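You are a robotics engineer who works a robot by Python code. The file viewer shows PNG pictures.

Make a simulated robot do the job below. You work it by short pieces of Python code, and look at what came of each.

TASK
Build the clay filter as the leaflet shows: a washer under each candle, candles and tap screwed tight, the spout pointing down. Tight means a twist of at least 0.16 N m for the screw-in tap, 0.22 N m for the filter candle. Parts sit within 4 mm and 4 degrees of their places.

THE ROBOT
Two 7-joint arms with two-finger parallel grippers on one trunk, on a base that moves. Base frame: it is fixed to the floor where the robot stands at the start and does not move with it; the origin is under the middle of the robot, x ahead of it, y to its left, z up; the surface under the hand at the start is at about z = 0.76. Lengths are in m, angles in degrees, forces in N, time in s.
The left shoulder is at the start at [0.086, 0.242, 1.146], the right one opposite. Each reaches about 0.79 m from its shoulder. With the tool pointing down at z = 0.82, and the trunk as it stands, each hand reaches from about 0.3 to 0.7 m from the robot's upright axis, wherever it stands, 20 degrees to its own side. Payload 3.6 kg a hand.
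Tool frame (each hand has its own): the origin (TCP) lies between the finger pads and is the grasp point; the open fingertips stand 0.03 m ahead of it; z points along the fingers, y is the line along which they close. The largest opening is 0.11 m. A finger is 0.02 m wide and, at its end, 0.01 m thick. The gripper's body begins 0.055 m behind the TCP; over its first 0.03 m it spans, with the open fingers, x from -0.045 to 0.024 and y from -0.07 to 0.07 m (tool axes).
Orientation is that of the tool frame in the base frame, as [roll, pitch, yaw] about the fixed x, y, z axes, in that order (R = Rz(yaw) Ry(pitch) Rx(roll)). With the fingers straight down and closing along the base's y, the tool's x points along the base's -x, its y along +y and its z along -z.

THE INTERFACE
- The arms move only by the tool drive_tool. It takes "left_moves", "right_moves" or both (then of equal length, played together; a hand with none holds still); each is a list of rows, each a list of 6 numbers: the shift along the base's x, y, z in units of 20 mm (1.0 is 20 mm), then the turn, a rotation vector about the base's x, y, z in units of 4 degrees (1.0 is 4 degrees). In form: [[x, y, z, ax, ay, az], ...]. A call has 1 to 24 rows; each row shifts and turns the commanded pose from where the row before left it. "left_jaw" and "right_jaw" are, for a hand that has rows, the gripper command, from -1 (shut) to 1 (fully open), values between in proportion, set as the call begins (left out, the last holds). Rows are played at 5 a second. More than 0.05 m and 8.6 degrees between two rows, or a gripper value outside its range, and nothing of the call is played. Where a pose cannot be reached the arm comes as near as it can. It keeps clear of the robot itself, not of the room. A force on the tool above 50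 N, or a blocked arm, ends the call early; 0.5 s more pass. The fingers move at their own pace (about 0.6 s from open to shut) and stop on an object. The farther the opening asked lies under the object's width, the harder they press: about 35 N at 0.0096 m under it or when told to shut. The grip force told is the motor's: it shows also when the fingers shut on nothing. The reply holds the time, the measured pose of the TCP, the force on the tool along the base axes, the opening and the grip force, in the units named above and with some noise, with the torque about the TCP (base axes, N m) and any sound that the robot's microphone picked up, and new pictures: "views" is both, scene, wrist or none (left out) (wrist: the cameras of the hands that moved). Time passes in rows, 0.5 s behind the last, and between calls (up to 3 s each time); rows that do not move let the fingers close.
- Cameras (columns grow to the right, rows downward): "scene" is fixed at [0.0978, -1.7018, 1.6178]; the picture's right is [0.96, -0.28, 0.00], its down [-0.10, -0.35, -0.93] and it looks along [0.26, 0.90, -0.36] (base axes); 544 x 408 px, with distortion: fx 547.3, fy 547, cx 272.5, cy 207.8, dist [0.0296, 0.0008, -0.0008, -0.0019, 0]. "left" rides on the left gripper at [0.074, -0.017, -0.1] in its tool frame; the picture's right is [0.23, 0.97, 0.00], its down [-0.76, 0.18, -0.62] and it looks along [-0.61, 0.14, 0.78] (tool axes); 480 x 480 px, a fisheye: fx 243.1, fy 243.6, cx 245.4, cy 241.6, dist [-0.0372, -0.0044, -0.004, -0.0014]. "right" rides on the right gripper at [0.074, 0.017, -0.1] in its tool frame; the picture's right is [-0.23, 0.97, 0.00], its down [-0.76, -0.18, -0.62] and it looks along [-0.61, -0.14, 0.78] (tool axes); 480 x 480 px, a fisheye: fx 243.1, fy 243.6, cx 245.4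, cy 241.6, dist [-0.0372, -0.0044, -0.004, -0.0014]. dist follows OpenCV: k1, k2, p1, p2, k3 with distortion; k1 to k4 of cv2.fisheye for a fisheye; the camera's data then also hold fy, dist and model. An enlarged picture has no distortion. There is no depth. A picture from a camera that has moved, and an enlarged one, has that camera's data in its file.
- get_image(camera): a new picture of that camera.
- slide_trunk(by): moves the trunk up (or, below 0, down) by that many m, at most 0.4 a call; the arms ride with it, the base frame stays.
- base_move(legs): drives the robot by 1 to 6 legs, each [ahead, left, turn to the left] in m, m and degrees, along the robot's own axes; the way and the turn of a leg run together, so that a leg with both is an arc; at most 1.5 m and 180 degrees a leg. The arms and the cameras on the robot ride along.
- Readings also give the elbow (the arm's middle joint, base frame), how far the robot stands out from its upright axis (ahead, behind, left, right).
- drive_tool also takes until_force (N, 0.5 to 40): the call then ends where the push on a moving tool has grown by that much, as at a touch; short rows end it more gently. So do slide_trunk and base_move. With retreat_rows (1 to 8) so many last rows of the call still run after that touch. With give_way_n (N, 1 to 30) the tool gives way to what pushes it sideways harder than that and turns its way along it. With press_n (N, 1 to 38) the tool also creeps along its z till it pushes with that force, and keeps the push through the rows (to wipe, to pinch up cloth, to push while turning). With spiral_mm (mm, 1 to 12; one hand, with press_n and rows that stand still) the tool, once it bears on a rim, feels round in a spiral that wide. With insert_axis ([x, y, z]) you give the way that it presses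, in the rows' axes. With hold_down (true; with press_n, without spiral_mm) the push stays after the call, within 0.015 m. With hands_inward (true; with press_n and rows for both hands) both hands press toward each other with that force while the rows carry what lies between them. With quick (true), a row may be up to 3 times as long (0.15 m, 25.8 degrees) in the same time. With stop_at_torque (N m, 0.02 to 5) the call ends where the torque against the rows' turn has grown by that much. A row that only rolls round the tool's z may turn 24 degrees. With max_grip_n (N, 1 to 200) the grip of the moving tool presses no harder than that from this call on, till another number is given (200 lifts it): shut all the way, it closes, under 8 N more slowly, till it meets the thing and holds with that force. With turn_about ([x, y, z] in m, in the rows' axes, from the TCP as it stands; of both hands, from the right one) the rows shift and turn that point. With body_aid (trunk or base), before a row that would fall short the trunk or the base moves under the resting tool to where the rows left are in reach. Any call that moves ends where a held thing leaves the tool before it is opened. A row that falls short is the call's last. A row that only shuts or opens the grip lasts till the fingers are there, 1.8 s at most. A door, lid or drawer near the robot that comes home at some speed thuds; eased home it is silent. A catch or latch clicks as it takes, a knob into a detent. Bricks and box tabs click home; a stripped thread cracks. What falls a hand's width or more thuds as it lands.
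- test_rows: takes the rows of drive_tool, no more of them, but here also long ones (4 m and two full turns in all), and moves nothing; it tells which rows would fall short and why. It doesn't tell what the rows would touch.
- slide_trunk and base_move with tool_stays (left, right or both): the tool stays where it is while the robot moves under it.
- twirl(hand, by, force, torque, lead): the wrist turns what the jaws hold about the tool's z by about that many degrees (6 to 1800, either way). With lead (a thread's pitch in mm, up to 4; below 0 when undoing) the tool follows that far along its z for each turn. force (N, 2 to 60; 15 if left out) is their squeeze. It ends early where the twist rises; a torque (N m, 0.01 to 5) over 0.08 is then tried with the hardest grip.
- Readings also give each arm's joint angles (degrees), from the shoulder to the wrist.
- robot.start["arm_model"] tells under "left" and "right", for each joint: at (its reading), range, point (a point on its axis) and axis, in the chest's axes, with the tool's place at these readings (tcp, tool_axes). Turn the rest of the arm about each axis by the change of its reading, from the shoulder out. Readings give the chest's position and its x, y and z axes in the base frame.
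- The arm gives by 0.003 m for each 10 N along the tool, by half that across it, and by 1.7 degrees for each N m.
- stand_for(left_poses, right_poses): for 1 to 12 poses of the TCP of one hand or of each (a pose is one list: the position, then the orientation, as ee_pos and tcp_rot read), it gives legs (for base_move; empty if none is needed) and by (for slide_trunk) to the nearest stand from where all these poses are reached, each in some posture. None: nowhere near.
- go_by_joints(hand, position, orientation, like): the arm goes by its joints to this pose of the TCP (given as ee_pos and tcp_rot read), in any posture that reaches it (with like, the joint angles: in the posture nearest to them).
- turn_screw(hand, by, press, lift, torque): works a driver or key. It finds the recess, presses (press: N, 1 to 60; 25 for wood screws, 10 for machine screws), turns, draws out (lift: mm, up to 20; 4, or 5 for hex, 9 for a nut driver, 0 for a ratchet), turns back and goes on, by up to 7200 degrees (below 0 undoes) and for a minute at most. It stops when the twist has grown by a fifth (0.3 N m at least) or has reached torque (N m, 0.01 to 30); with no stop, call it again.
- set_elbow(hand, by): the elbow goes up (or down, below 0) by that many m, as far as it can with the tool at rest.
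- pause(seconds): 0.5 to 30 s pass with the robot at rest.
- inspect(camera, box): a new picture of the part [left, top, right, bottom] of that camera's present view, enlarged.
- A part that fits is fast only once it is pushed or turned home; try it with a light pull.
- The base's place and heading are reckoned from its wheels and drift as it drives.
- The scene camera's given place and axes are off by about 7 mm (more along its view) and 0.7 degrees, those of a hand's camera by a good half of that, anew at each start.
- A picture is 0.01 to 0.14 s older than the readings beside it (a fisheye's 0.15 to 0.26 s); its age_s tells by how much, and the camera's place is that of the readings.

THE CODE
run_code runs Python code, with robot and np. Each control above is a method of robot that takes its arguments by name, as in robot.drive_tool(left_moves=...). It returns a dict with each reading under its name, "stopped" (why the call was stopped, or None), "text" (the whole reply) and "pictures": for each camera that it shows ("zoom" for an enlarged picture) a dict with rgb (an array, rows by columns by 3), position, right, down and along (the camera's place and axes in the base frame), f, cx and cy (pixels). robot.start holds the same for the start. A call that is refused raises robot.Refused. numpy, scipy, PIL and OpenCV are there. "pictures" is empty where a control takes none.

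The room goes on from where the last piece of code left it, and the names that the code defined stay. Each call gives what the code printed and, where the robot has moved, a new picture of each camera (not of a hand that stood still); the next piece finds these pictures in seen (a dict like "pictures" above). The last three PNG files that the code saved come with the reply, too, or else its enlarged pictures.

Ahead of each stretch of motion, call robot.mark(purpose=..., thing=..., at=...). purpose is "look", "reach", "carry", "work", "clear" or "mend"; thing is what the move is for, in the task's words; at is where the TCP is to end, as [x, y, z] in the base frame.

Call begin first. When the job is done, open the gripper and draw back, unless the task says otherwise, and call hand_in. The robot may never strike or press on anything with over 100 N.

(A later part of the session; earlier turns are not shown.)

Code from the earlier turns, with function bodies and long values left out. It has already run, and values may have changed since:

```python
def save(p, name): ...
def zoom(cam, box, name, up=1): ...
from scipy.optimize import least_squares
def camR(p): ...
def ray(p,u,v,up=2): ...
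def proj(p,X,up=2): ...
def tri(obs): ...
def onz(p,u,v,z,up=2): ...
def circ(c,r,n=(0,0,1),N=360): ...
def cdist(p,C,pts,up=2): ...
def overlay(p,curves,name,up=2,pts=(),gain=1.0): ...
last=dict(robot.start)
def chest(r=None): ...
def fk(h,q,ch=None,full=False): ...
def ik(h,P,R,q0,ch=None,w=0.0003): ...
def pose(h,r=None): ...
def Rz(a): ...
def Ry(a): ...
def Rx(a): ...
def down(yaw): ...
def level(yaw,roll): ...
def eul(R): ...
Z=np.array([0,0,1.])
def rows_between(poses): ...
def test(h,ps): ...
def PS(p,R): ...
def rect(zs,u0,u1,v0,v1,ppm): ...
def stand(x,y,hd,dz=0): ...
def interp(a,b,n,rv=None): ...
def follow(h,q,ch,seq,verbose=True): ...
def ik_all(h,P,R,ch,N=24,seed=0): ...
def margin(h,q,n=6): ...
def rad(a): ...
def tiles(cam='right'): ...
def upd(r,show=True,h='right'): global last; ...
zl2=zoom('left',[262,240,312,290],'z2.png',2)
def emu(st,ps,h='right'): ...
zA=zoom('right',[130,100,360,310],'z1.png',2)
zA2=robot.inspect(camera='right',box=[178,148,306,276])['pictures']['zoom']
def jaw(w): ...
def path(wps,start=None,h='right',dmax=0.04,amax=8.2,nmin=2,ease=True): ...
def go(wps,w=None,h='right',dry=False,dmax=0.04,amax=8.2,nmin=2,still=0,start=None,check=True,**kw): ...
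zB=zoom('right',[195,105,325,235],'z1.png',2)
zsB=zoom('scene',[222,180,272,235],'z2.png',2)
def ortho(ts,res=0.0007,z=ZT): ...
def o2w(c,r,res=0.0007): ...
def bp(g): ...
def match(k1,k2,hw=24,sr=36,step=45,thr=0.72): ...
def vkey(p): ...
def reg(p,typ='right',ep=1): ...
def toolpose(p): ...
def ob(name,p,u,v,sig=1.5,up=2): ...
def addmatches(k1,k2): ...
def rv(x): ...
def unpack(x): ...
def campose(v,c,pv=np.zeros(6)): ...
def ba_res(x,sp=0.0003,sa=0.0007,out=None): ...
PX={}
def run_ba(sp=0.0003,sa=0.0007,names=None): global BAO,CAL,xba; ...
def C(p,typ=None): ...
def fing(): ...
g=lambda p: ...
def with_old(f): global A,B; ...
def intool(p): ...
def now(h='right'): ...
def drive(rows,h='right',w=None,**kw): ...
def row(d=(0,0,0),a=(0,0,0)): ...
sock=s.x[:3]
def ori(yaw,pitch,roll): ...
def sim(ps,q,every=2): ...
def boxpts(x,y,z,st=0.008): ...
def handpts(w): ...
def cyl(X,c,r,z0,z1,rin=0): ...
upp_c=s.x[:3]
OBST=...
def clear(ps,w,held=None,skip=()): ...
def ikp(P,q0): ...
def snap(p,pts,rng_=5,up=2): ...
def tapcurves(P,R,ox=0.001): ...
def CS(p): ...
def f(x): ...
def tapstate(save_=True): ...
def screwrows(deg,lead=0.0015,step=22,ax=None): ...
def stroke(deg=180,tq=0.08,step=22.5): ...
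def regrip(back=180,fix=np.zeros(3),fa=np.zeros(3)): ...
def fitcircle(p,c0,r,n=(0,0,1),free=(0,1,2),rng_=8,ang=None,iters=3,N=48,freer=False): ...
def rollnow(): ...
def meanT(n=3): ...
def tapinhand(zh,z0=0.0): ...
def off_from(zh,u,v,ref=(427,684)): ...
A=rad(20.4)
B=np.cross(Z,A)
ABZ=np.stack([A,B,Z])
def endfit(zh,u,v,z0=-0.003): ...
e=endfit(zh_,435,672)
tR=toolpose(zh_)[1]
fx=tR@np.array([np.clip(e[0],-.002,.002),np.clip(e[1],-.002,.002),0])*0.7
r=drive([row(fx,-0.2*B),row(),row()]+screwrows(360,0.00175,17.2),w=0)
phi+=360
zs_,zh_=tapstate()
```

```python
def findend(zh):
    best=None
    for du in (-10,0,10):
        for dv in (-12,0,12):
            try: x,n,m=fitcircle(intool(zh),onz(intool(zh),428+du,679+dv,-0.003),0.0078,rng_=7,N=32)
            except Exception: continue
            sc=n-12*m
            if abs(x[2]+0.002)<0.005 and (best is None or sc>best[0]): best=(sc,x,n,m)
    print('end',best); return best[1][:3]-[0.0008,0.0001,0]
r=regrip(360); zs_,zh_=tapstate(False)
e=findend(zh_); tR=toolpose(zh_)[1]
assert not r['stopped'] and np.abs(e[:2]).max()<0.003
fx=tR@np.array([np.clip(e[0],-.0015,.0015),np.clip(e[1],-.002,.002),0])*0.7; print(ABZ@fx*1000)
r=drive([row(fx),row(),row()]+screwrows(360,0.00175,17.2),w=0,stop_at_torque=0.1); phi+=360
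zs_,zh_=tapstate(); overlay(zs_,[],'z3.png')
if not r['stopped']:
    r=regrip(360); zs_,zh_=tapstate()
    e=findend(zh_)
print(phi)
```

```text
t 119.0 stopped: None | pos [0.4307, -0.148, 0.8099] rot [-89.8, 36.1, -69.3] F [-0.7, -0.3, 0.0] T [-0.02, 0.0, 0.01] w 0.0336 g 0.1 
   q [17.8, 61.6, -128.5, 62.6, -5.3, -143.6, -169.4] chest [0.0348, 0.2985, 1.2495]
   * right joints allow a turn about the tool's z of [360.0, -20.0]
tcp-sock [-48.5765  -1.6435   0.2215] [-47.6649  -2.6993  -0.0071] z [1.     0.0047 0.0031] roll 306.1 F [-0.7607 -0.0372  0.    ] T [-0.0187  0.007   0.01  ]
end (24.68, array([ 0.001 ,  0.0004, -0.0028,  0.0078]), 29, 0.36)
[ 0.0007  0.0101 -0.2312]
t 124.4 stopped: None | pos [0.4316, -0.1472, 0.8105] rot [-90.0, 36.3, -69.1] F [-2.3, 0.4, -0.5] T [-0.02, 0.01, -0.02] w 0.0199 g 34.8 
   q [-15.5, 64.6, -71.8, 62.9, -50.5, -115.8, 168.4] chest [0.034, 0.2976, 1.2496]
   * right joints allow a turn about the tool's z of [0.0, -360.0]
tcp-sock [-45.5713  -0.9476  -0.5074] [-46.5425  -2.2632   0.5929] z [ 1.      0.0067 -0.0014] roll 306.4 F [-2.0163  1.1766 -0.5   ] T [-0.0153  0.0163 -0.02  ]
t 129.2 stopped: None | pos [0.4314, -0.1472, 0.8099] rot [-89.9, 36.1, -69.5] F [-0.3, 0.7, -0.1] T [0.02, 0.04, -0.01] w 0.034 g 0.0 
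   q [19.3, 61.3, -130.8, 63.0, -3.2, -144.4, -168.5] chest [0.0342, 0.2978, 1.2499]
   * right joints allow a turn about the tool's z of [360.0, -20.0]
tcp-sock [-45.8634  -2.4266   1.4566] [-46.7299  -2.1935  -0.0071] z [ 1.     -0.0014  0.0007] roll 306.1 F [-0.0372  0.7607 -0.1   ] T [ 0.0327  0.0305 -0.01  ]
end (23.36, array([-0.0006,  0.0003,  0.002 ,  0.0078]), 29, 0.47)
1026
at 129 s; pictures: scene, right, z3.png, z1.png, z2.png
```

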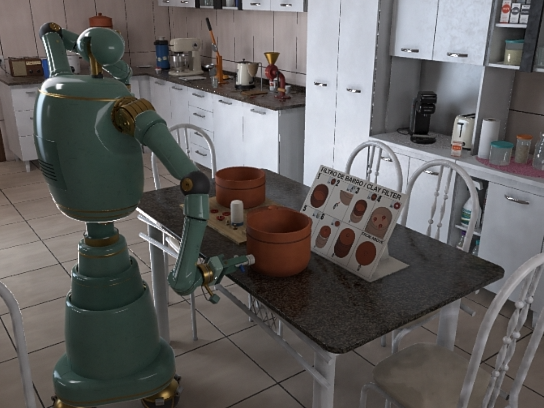

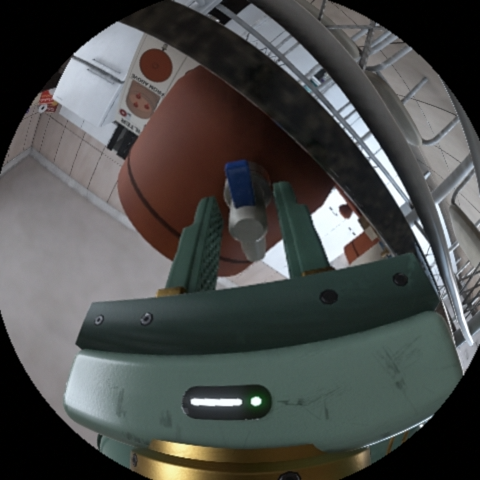

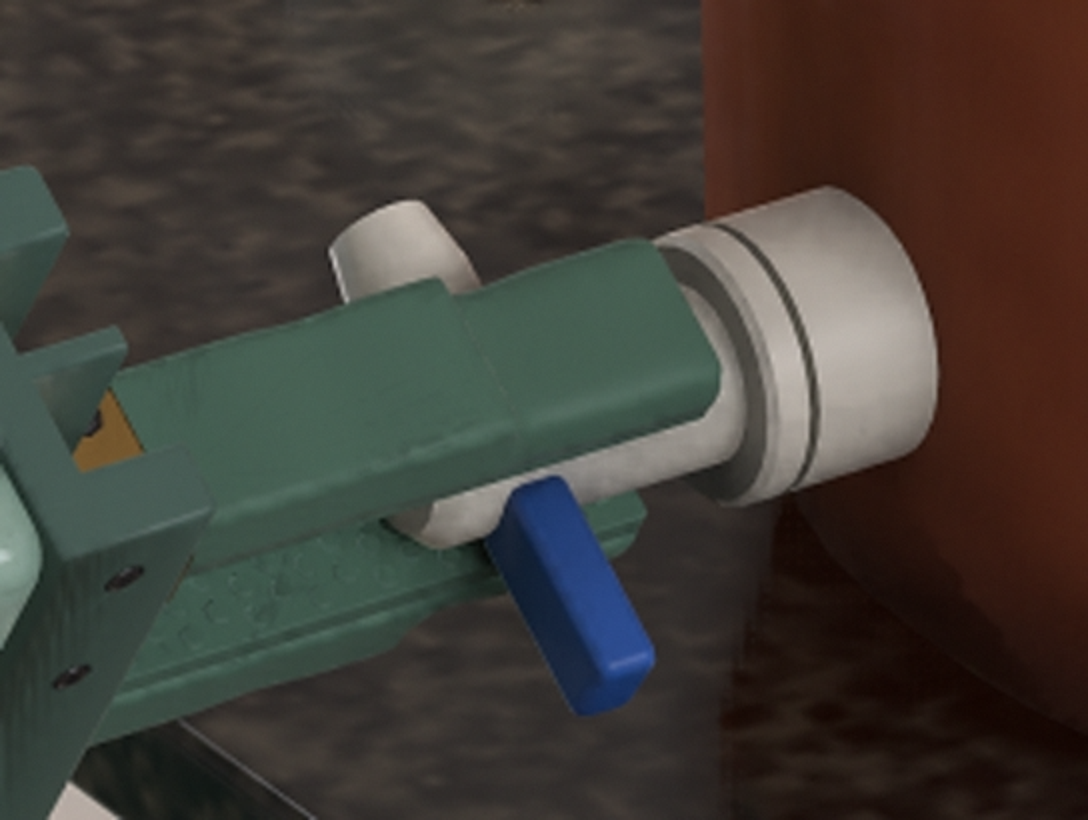

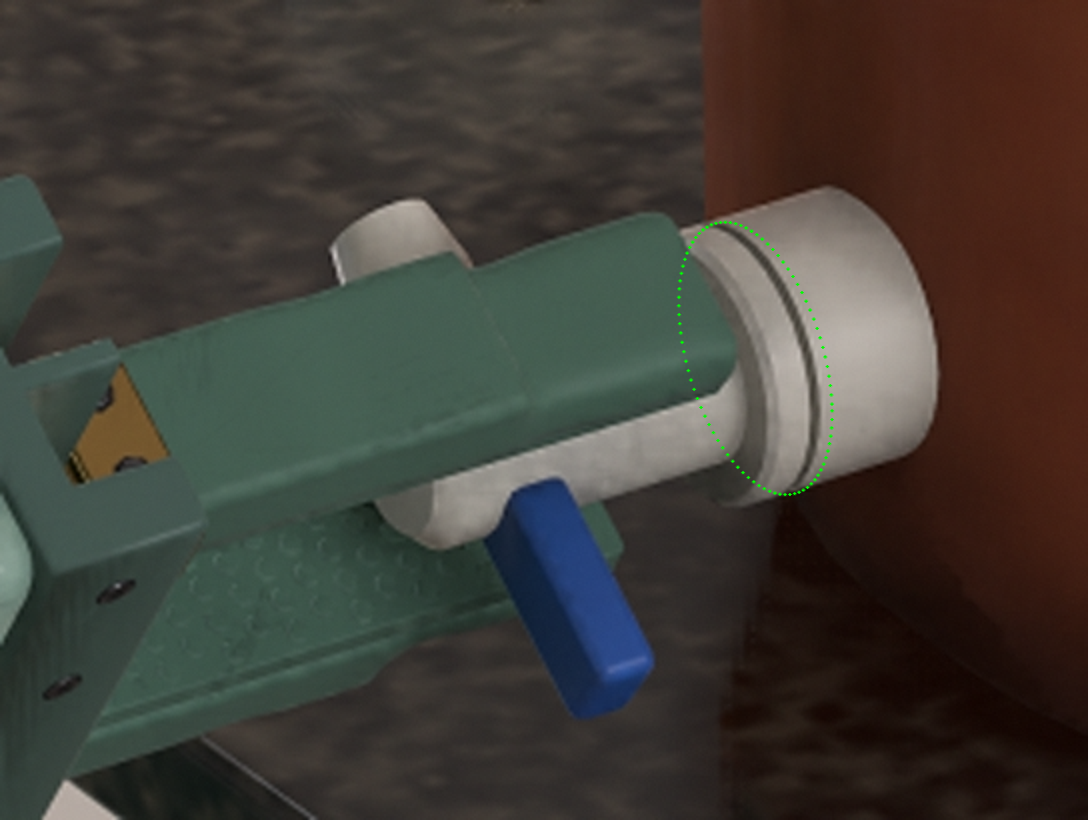

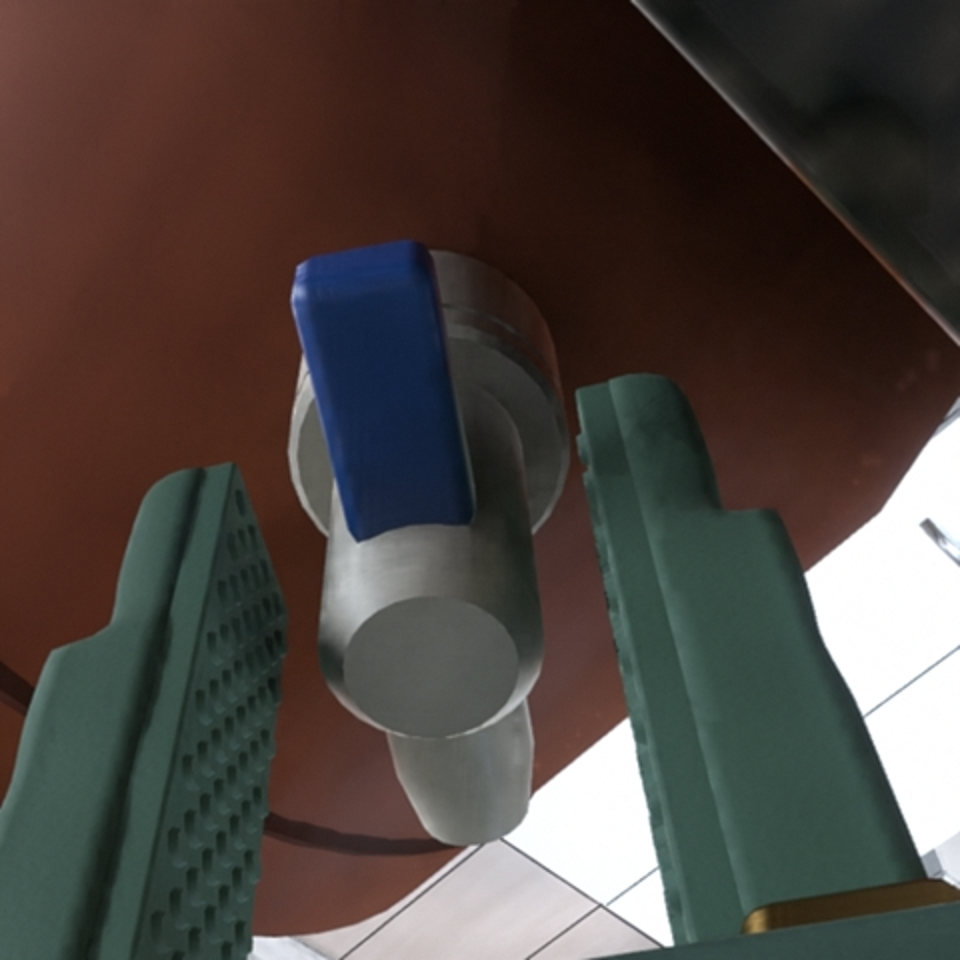

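```python
tR=toolpose(zh_)[1]; fx=tR@np.array([-0.0005,0.0002,0.0015])
r=drive([row(fx),row(),row()]+screwrows(188,0.00175,17.2)+screwrows(18,0.00175,9),w=0,stop_at_torque=0.1)
zs_,zh_=tapstate(False)
if not r['stopped']:
    r=drive(screwrows(15,0.00175,3),stop_at_torque=0.25)
    T=meanT(2)@ABZ.T; print('roll',rollnow(),T[:,0].round(3))
zs_,zh_=tapstate()
```

```text
t 132.8 stopped: None | pos [0.4327, -0.144, 0.8096] rot [89.9, -62.4, 110.8] F [-5.1, -0.7, 2.4] T [-0.02, -0.02, 0.18] w 0.0198 g 34.6 
   q [-3.7, 65.5, -90.8, 63.2, -37.5, -123.7, 19.4] chest [0.0335, 0.2977, 1.2487]
   * right joints allow a turn about the tool's z of [160.0, -220.0]
tcp-sock [-45.4433  -2.5768   0.3578] [-44.396    0.3527  -0.3071] z [1.     0.0055 0.0007] roll 152.6 F [-5.0241  1.1216  2.4   ] T [-0.0257 -0.0118  0.18  ]
t 134.2 stopped: None | pos [0.4328, -0.144, 0.8097] rot [90.1, -77.3, 110.6] F [-2.8, -1.1, 0.0] T [-0.06, -0.1, -0.06] w 0.0198 g 35.1 
   q [-5.4, 65.5, -88.1, 63.3, -39.4, -122.5, 33.3] chest [0.0337, 0.2977, 1.2487]
   * right joints allow a turn about the tool's z of [140.0, -230.0]
roll 167.3 [-0.091 -0.165 -0.177]
tcp-sock [-43.9911  -1.7868  -0.6675] [-44.2674   0.4115  -0.2071] z [ 1.      0.004  -0.0009] roll 167.3 F [-4.3355  1.8257  0.4   ] T [-0.1765 -0.073  -0.07  ]
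at 135 s; pictures: scene, right, z1.png, z2.png
```

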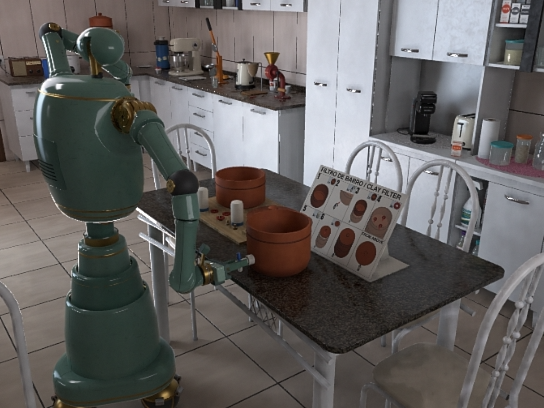

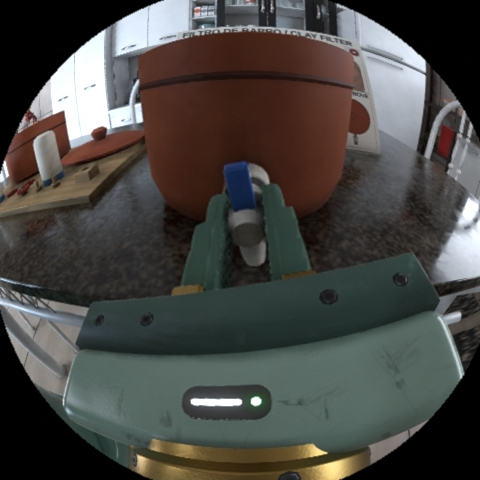

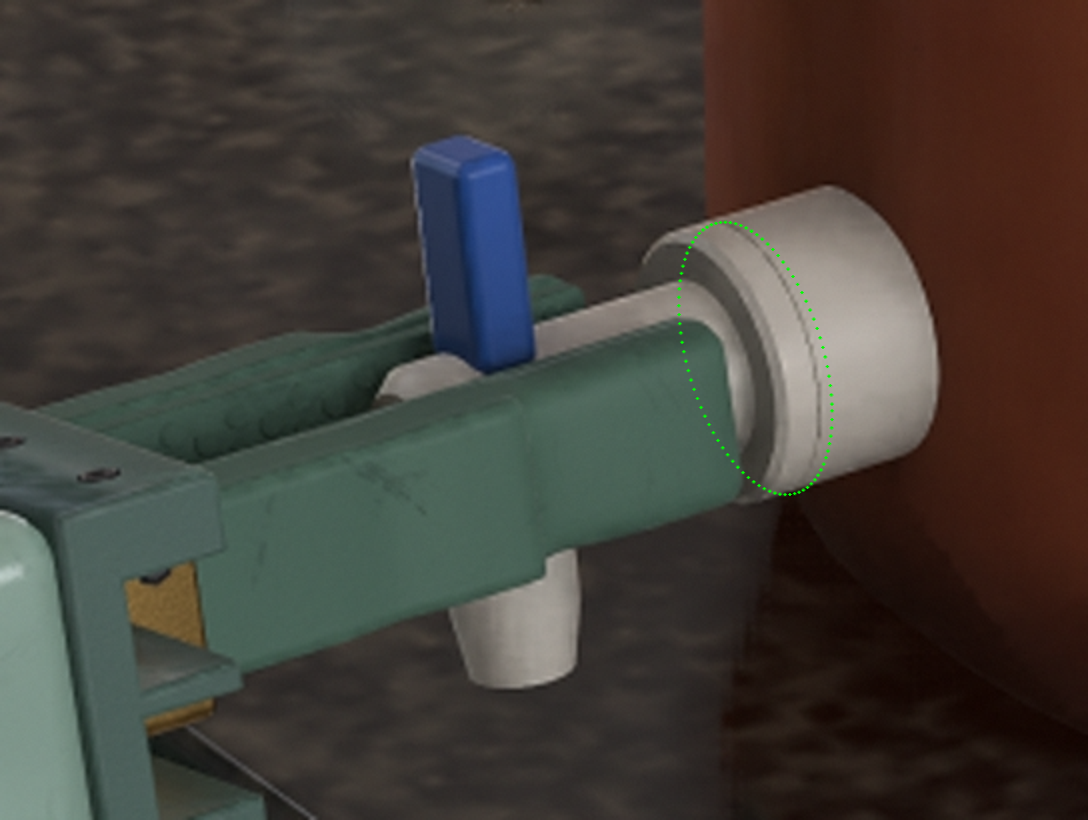

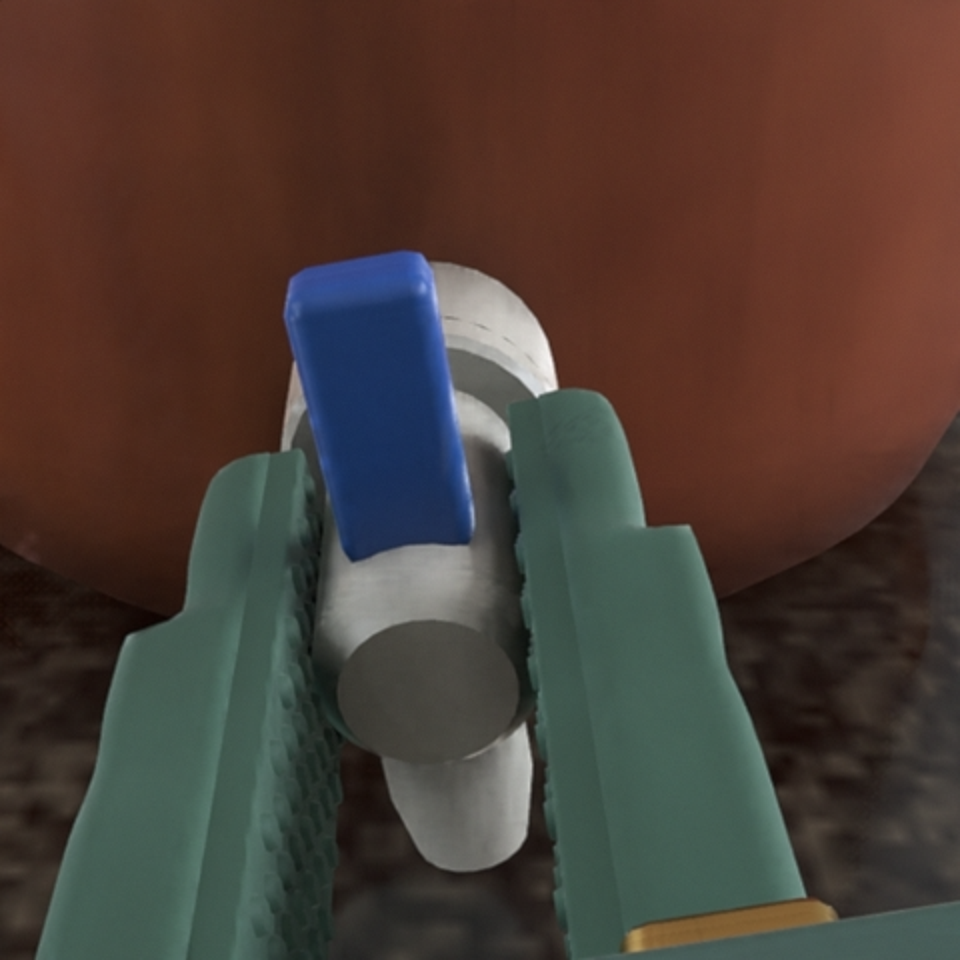

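```python
ht=intool(zh_)
lv=(onz(ht,296,314,0.005)+onz(ht,424,285,0.005))/2; ce=onz(ht,428,690,-0.002); sp=(onz(ht,421,852,0.010)+onz(ht,528,835,0.010))/2
a1=np.degrees(np.arctan2(*(lv-ce)[1::-1])); a2=np.degrees(np.arctan2(*(lv-sp)[1::-1])); print(lv,ce,sp,a1,a2)
need=180-167.3-(a1+a2)/2; print(need)
assert 7<need<13
n=5
r=drive([row(-0.0004*A/n,A*(need+0.2)/n)]*n,stop_at_torque=0.3)
T=meanT(3)@ABZ.T; print('roll',rollnow(),T[:,0].round(3),T.mean(0))
zs_,zh_=tapstate()
```

```text
[0.0325 0.0022 0.005 ] [ 0.0001  0.0001 -0.002 ] [-0.0299 -0.0015  0.01  ] 3.657331244912213 3.3994556807280123
9.171606537179876
t 136.4 stopped: None | pos [0.4329, -0.1439, 0.8097] rot [90.3, -86.3, 110.3] F [-4.1, -0.5, 3.8] T [-0.17, -0.22, 0.04] w 0.0198 g 34.7 
   q [-6.4, 65.4, -86.5, 63.1, -40.6, -121.7, 42.0] chest [0.0333, 0.2982, 1.2487]
   * right joints allow a turn about the tool's z of [130.0, -240.0]
roll 176.7 [-0.236 -0.155 -0.227 -0.193] [-0.2028 -0.1006 -0.0125]
tcp-sock [-44.4423  -2.1619   0.0748] [-44.1737   0.3767  -0.2071] z [1.     0.0014 0.0006] roll 176.6 F [-2.9079  1.935   4.1   ] T [-0.1929 -0.0883 -0.02  ]
at 138 s; pictures: scene, right, z1.png, z2.png
```

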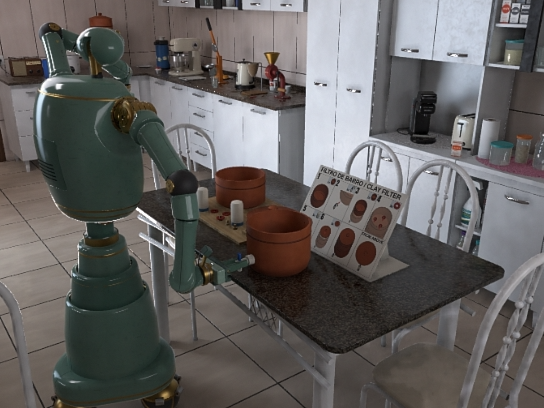

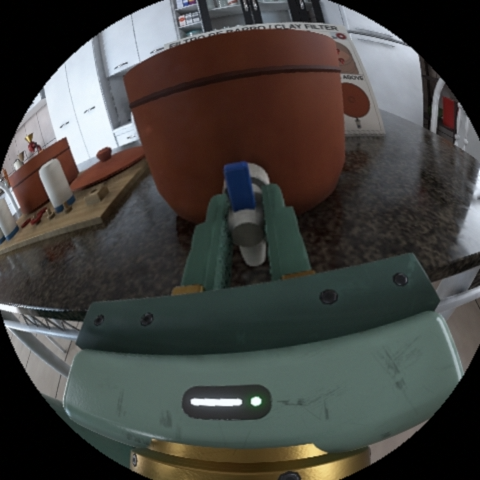

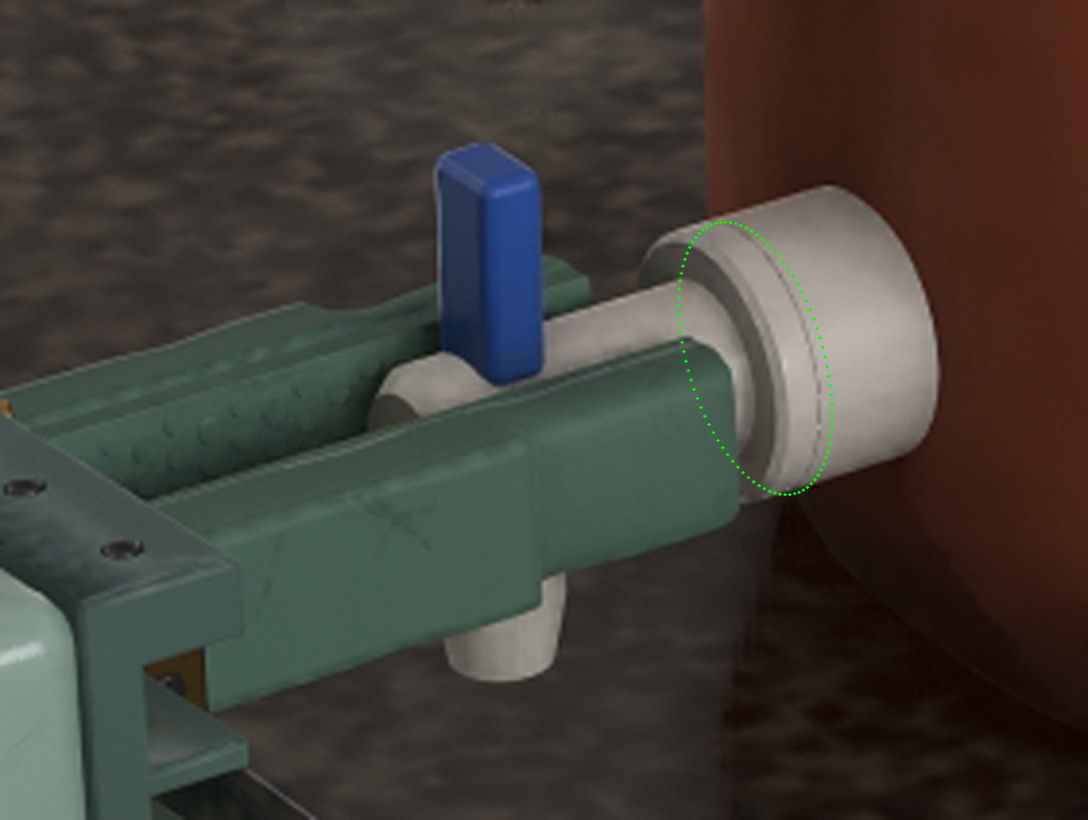

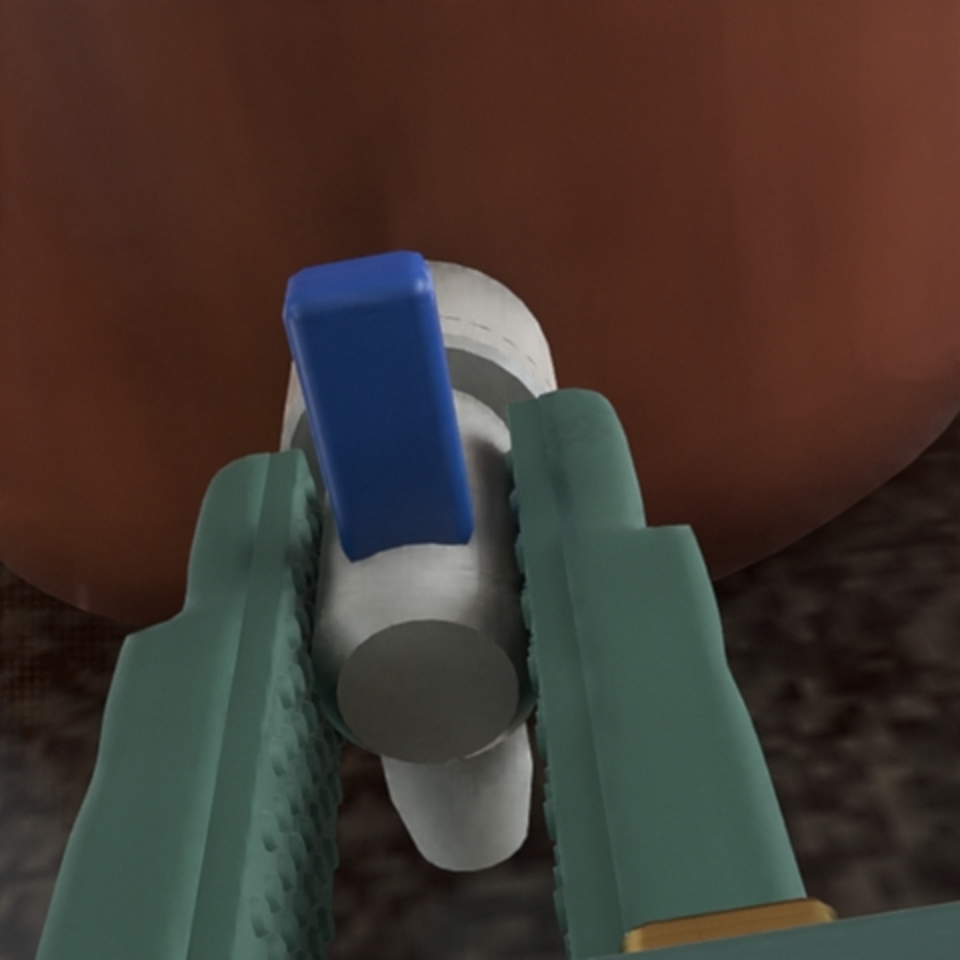

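```python
r=drive([row(0.0002*Z-0.0001*A,A*0.5)]*2)
T=meanT(3)@ABZ.T; print('roll',rollnow(),T[:,0].round(3),T.mean(0))
zs_,zh_=tapstate(False)
# studs in the upper pot
for uv in [(479,594),(396,501),(540,489)]:
    p=onz(C(zA),*uv,PX['st0'][2]); d=p-upp_c; print(p,np.hypot(*d[:2]),np.degrees(np.arctan2(d[1],d[0])))
print(upp_c,PX['st0'])
zs7=zoom('scene',[210,160,272,212],'z1.png',2)
cs=CS(zs7)
overlay(cs,[circ(upp_c,0.1005),circ([*upp_c[:2],0.793],0.1065),circ([*upp_c[:2],0.781],0.096),circ([*upp_c[:2],0.773],0.094)],'z1.png',gain=1.6)
overlay(C(zl2),[circ([*upp_c[:2],0.801],0.1005),circ([*PX['st0'][:2],0.801],0.006),circ(PX['st0'],0.005)],'z2.png',gain=1.3)
```

```text
t 138.5 stopped: None | pos [0.4329, -0.1439, 0.8097] rot [91.0, -87.5, 109.5] F [-3.7, 0.7, 1.1] T [-0.22, -0.12, 0.0] w 0.0198 g 34.8 
   q [-6.5, 65.5, -86.2, 63.4, -40.6, -121.7, 42.8] chest [0.0339, 0.2978, 1.2486]
   * right joints allow a turn about the tool's z of [130.0, -250.0]
roll 177.70059136303323 [-0.248 -0.235 -0.27  -0.22 ] [-0.2433 -0.0375 -0.0125]
tcp-sock [-44.4698  -0.5043  -0.1857] [-44.1737   0.3767  -0.2071] z [ 1.      0.0033 -0.0003] roll 177.6 F [-3.1062  1.6886  1.6   ] T [-0.2199 -0.0462 -0.01  ]
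[0.6211 0.5262 0.8188] 0.040218767910807876 22.320066760038983
[0.5688 0.4587 0.8188] 0.05441318149551607 -106.14565368887078
[0.537  0.5408 0.8188] 0.05561844780539474 147.5901058917973
[0.5839 0.511  0.8992] [0.6217 0.526  0.8188]
at 140 s; pictures: scene, z1.png, z2.png
```

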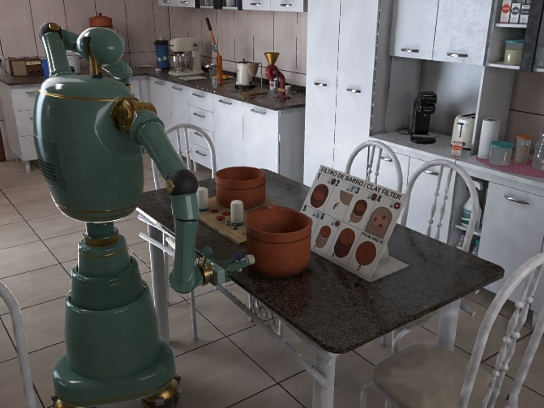

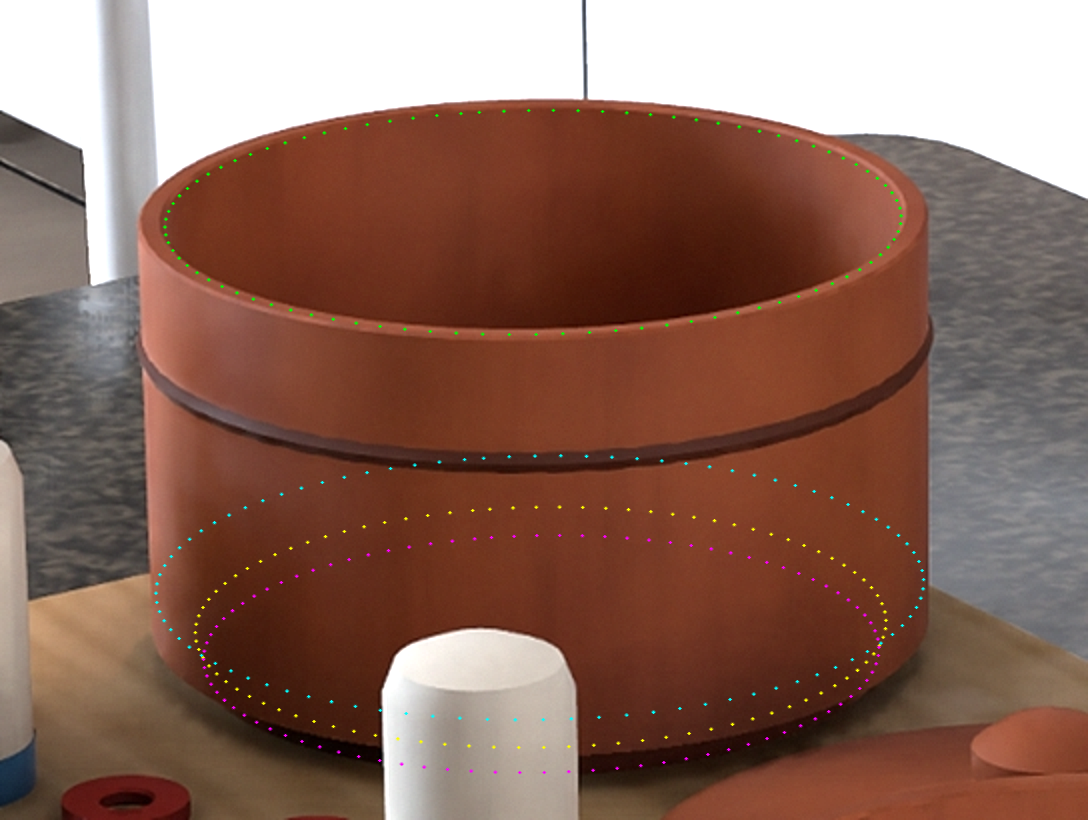

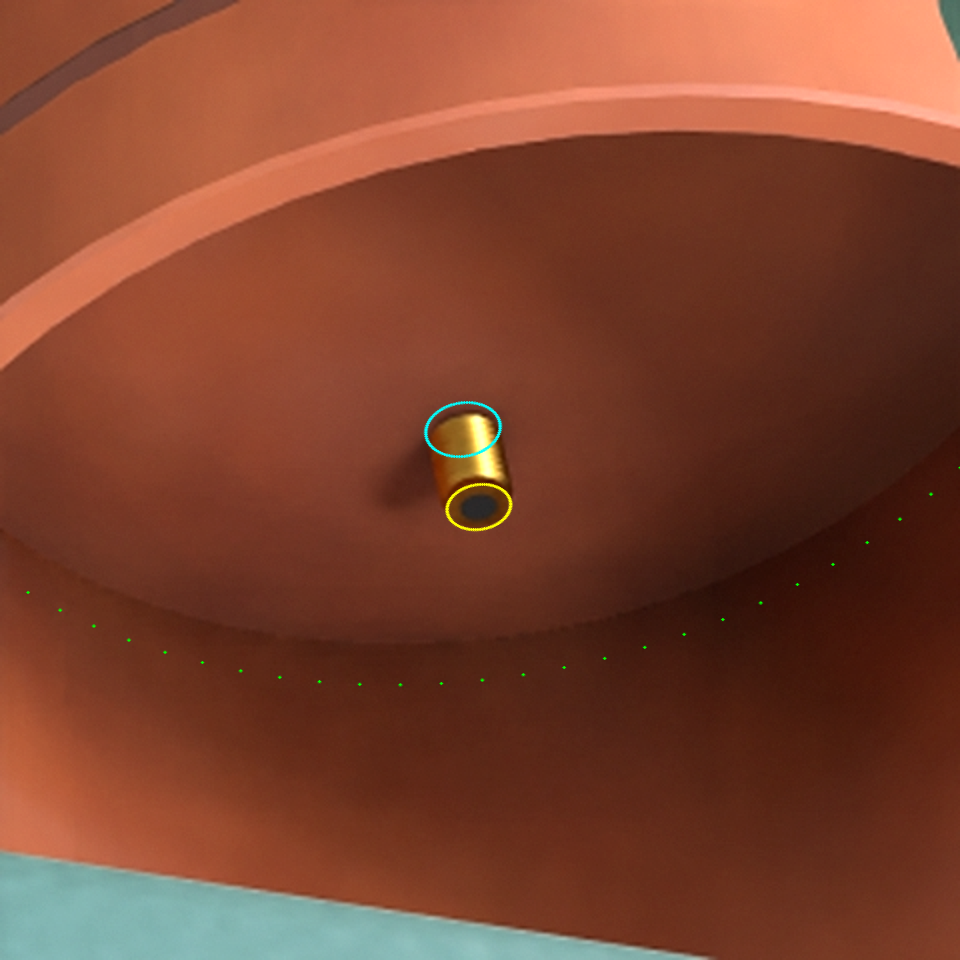

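```python
zg1=robot.inspect(camera='scene',box=[180,245,245,300])['pictures']['zoom']
tp,tR=toolpose(zh_)
def edges(x,y,z):
    L=[]
    for a in x:
        for b in y: L.append(np.linspace([a,b,z[0]],[a,b,z[1]],8))
    for a in x:
        for b in z: L.append(np.linspace([a,y[0],b],[a,y[1],b],8))
    for a in y:
        for b in z: L.append(np.linspace([x[0],a,b],[x[1],a,b],8))
    return np.vstack(L)
G=[edges((-.024,.024),(-.058,.058),(-.055,-.075)),edges((-.045,-.024),(-.02,.02),(-.06,-.1)),np.array([[0.072,0.015,-0.098]])]
overlay(CS(zg1),[tp+g@tR.T for g in G],'z1.png',gain=1.3)
p_,R_=toolpose(zB); overlay(CS(zsB),[p_+g@R_.T for g in G],'z2.png',gain=1.3)
full=robot.get_image(camera='right')['pictures']['right']
overlay(intool(full),G[:1],'z3.png')
```

```text
at 140 s; pictures: z1.png, z2.png, z3.png
```

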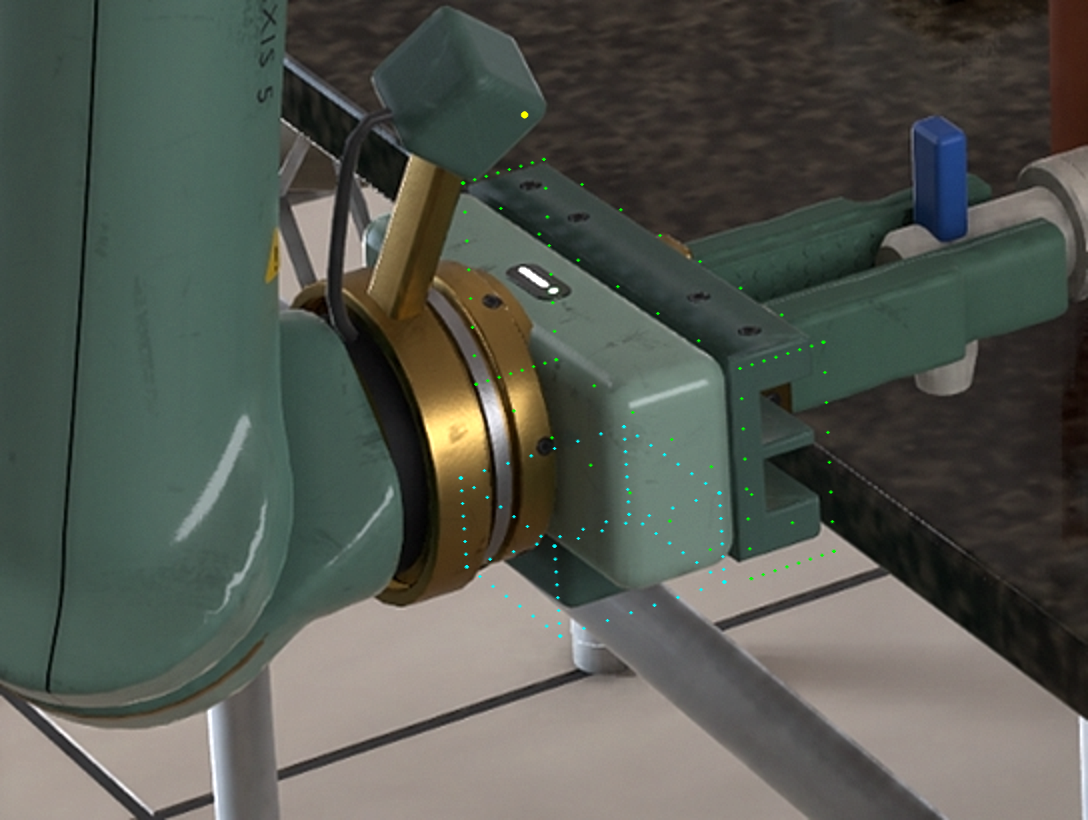

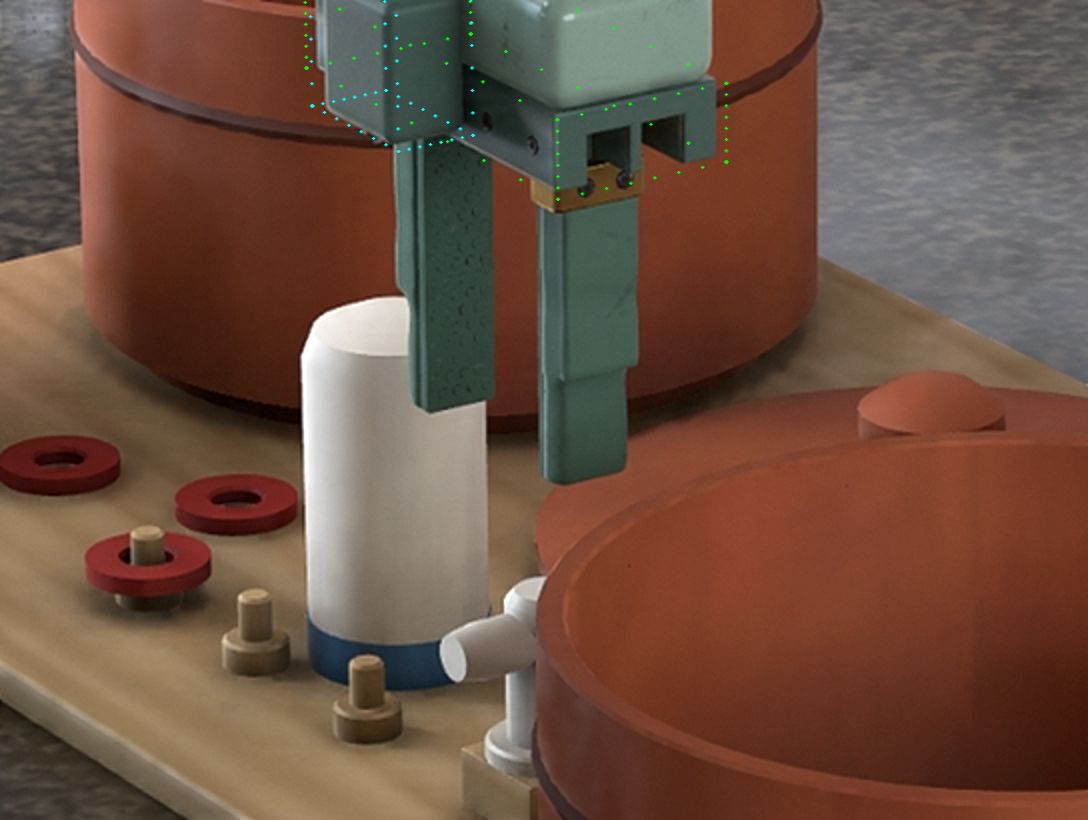

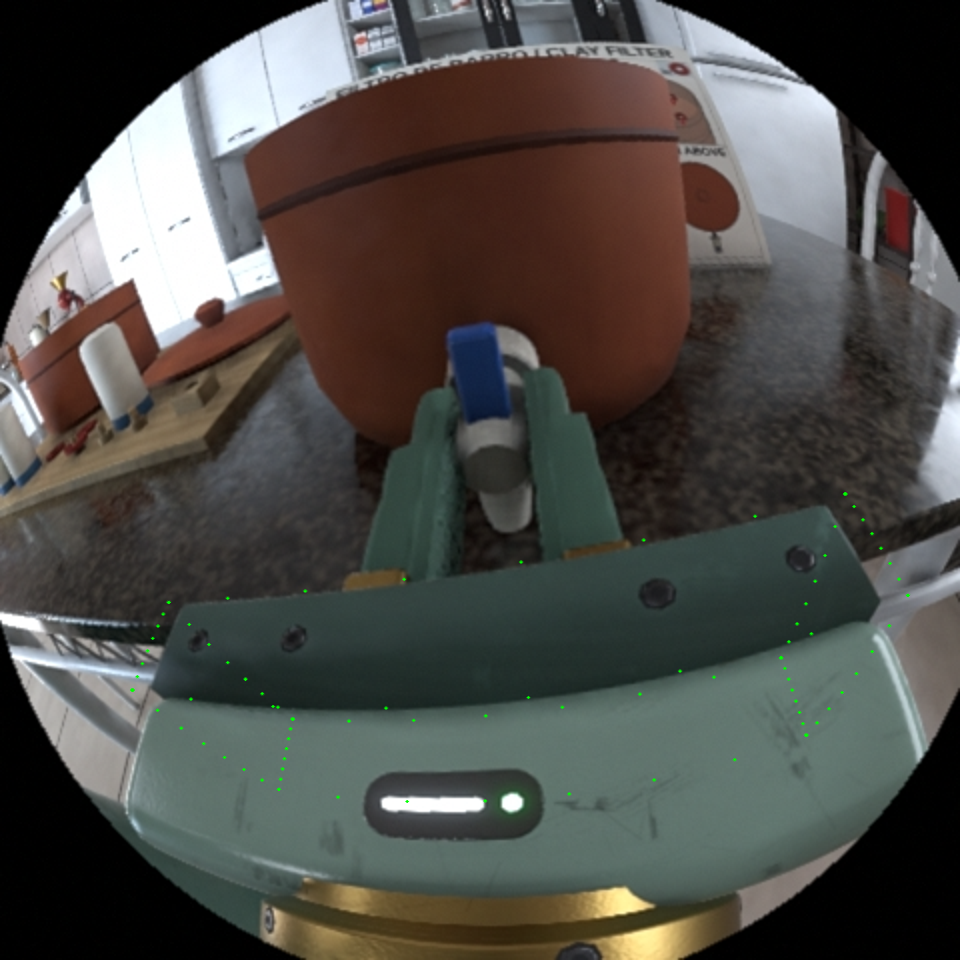

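```python
def handpts(w):
    L=[]
    for s in (1,-1):
        L+=[boxpts((-.01,.01),(s*w/2,s*(w/2+.01)),(0.005,.03),.005),boxpts((-.011,.011),(s*w/2,s*(w/2+.016)),(-.055,.005),.005)]
    L+=[boxpts((-.024,.024),(-.054,.054),(-.11,-.055)),boxpts((-.045,-.024),(-.017,.017),(-.11,-.058)),boxpts((.058,.1),(-.003,.037),(-.135,-.091)),boxpts((-.04,.04),(-.04,.04),(-.23,-.11),.015)]
    return np.vstack(L)
e1=fitcircle(C(zA2),upp_c,0.1005,free=(0,1,2),rng_=6); print(e1)
ins2=snap(zs7,[(163,220),(905,212),(530,109),(530,329),(300,302),(760,302),(300,132),(760,130)],4)
inr=snap(zA,[(470,446),(360,472),(300,545),(289,600),(340,695),(470,746),(600,697),(652,595),(625,520),(560,465)],3)
s=least_squares(lambda x: np.r_[cdist(CS(zs7),circ(x[:3],x[3]),ins2),cdist(C(zA),circ(x[:3],x[3]),inr)],[0.58,0.5,0.9,0.1],x_scale=0.001); print('upper',s.x,s.fun.round(1)); upp_c=s.x[:3]
GA=225
gpot=upp_c+0.104*rad(GA)-[0,0,0.042]; Rpot=down(GA-90)
p0,R0=now(); q0=np.array(last['right_joint angles'])
qa,_,_=ik('right',p0-0.045*A,R0,q0); qb,e,_=ik('right',np.array([0.46,0.17,0.97]),down(-180),[90,70,-110,115,-125,85,50]); print(qa,qb,e)
W=[(p0-0.045*A,R0)]
for t,P in [(0.25,[0.375,-0.10,0.855]),(0.5,[0.39,-0.015,0.895]),(0.75,[0.425,0.075,0.935])]:
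    q=ikp(np.array(P),qa+(qb-qa)*t); W.append((np.array(P),fk('right',q)[1])); print(q.round(0))
W+=[(np.array([0.46,0.17,0.97]),down(-180)),(gpot+[0,0,0.105],Rpot)]
ps=path(W,(p0,R0),amax=8.4); print(len(ps)-1); sim(ps,q0)
OBST['tap']=lambda X: np.hypot(np.maximum(np.linalg.norm(np.cross(X-sock,A),axis=1)-0.034,0),np.maximum(-(X-sock)@A-0.045,0)).min()
clear(ps[2:],0.04)
print(robot.test_rows(right_moves=rows_between(ps[:1]+ps[2:21]+ps[23:-1:3]+ps[-1:]+[(gpot,Rpot)]))['text'])
```

```text
(array([0.5847, 0.5107, 0.8983, 0.1005]), 45, 0.25)
upper [0.5839 0.5114 0.9006 0.101 ] [ 3.2  4.1 -0.7 -0.3 -1.1  0.1  4.2 -3.2  0.   1.4  0.3 -5.5 -3.2  1.9 -3.2 -2.6 -2.7 -1. ]
[ -13.6712   63.1865  -83.0797   61.4709  -37.6468 -128.8474   47.7934] [  94.4818   73.9897 -107.4023  128.6524 -128.7656   90.4676   58.5737] 0.00013849338241085274
[   3.   95. -100.  108.  -64.  -79.   50.]
[  33.  111. -103.  127.  -84.  -19.   53.]
[  67.  106. -100.  131. -104.   39.   56.]
26
    1 [ 0.41  -0.154  0.81 ] [ -10.   64.  -85.   62.  -39. -126.   46.] 0.0 dq 4
    3 [ 0.384 -0.157  0.813] [ -13.   69.  -87.   72.  -40. -122.   47.] 0.0 dq 8
    5 [ 0.378 -0.142  0.825] [ -10.   79.  -92.   88.  -47. -109.   47.] 0.0 dq 8
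    7 [ 0.375 -0.119  0.843] [ -8.  89. -92. 101. -57. -92.  48.] 0.0 dq 8
    9 [ 0.376 -0.09   0.86 ] [ -8.  98. -88. 112. -65. -74.  52.] 0.0 dq 10
    11 [ 0.384 -0.044  0.882] [ -9. 108. -79. 123. -71. -50.  55.] 0.0 dq 12
    13 [0.4   0.016 0.909] [-11. 116. -62. 130. -74. -25.  58.] 0.0 dq 13
    15 [0.428 0.083 0.938] [-20. 124. -35. 132. -73.  -1.  60.] 0.0 dq 14
    17 [0.447 0.13  0.962] [ -28.  130.  -10.  133. -102.   25.   85.] 0.0 dq 12
    19 [0.464 0.183 0.97 ] [-39. 144.   7. 127. -91.  35.  83.] 0.0 dq 8
    21 [0.479 0.25  0.97 ] [-49. 146.  23. 118. -90.  45.  94.] 0.0 dq 9
    23 [0.494 0.327 0.968] [-65. 146.  47. 106. -99.  65. 103.] 0.2 dq 13
    25 [0.507 0.414 0.965] [-65. 146.  50. 104. -96.  57. 118.] 60.1 dq 8
    26 [0.51  0.438 0.964] [-65. 146.  51. 104. -96.  55. 122.] 77.3 dq 4
clearance mm {'table': (np.float64(36.2), 1), 'low': (np.float64(58.1), 11), 'upp': (np.float64(34.3), 23), 'c1': (np.float64(71.3), 20), 'c2': (np.float64(83.8), 24), 'c3': (np.float64(129.1), 24), 'tap': (np.float64(15.8), 0)}
right hand would fall short: row 21, 22 (row 21: joint 1, 2 at its end (1 is at the shoulder); short by 0.099 m and 15.0 degrees; another posture of the arm reaches the last pose; with body_aid the robot looks for a place from which the rows are in reach)
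at 140 s; pictures: scene
```

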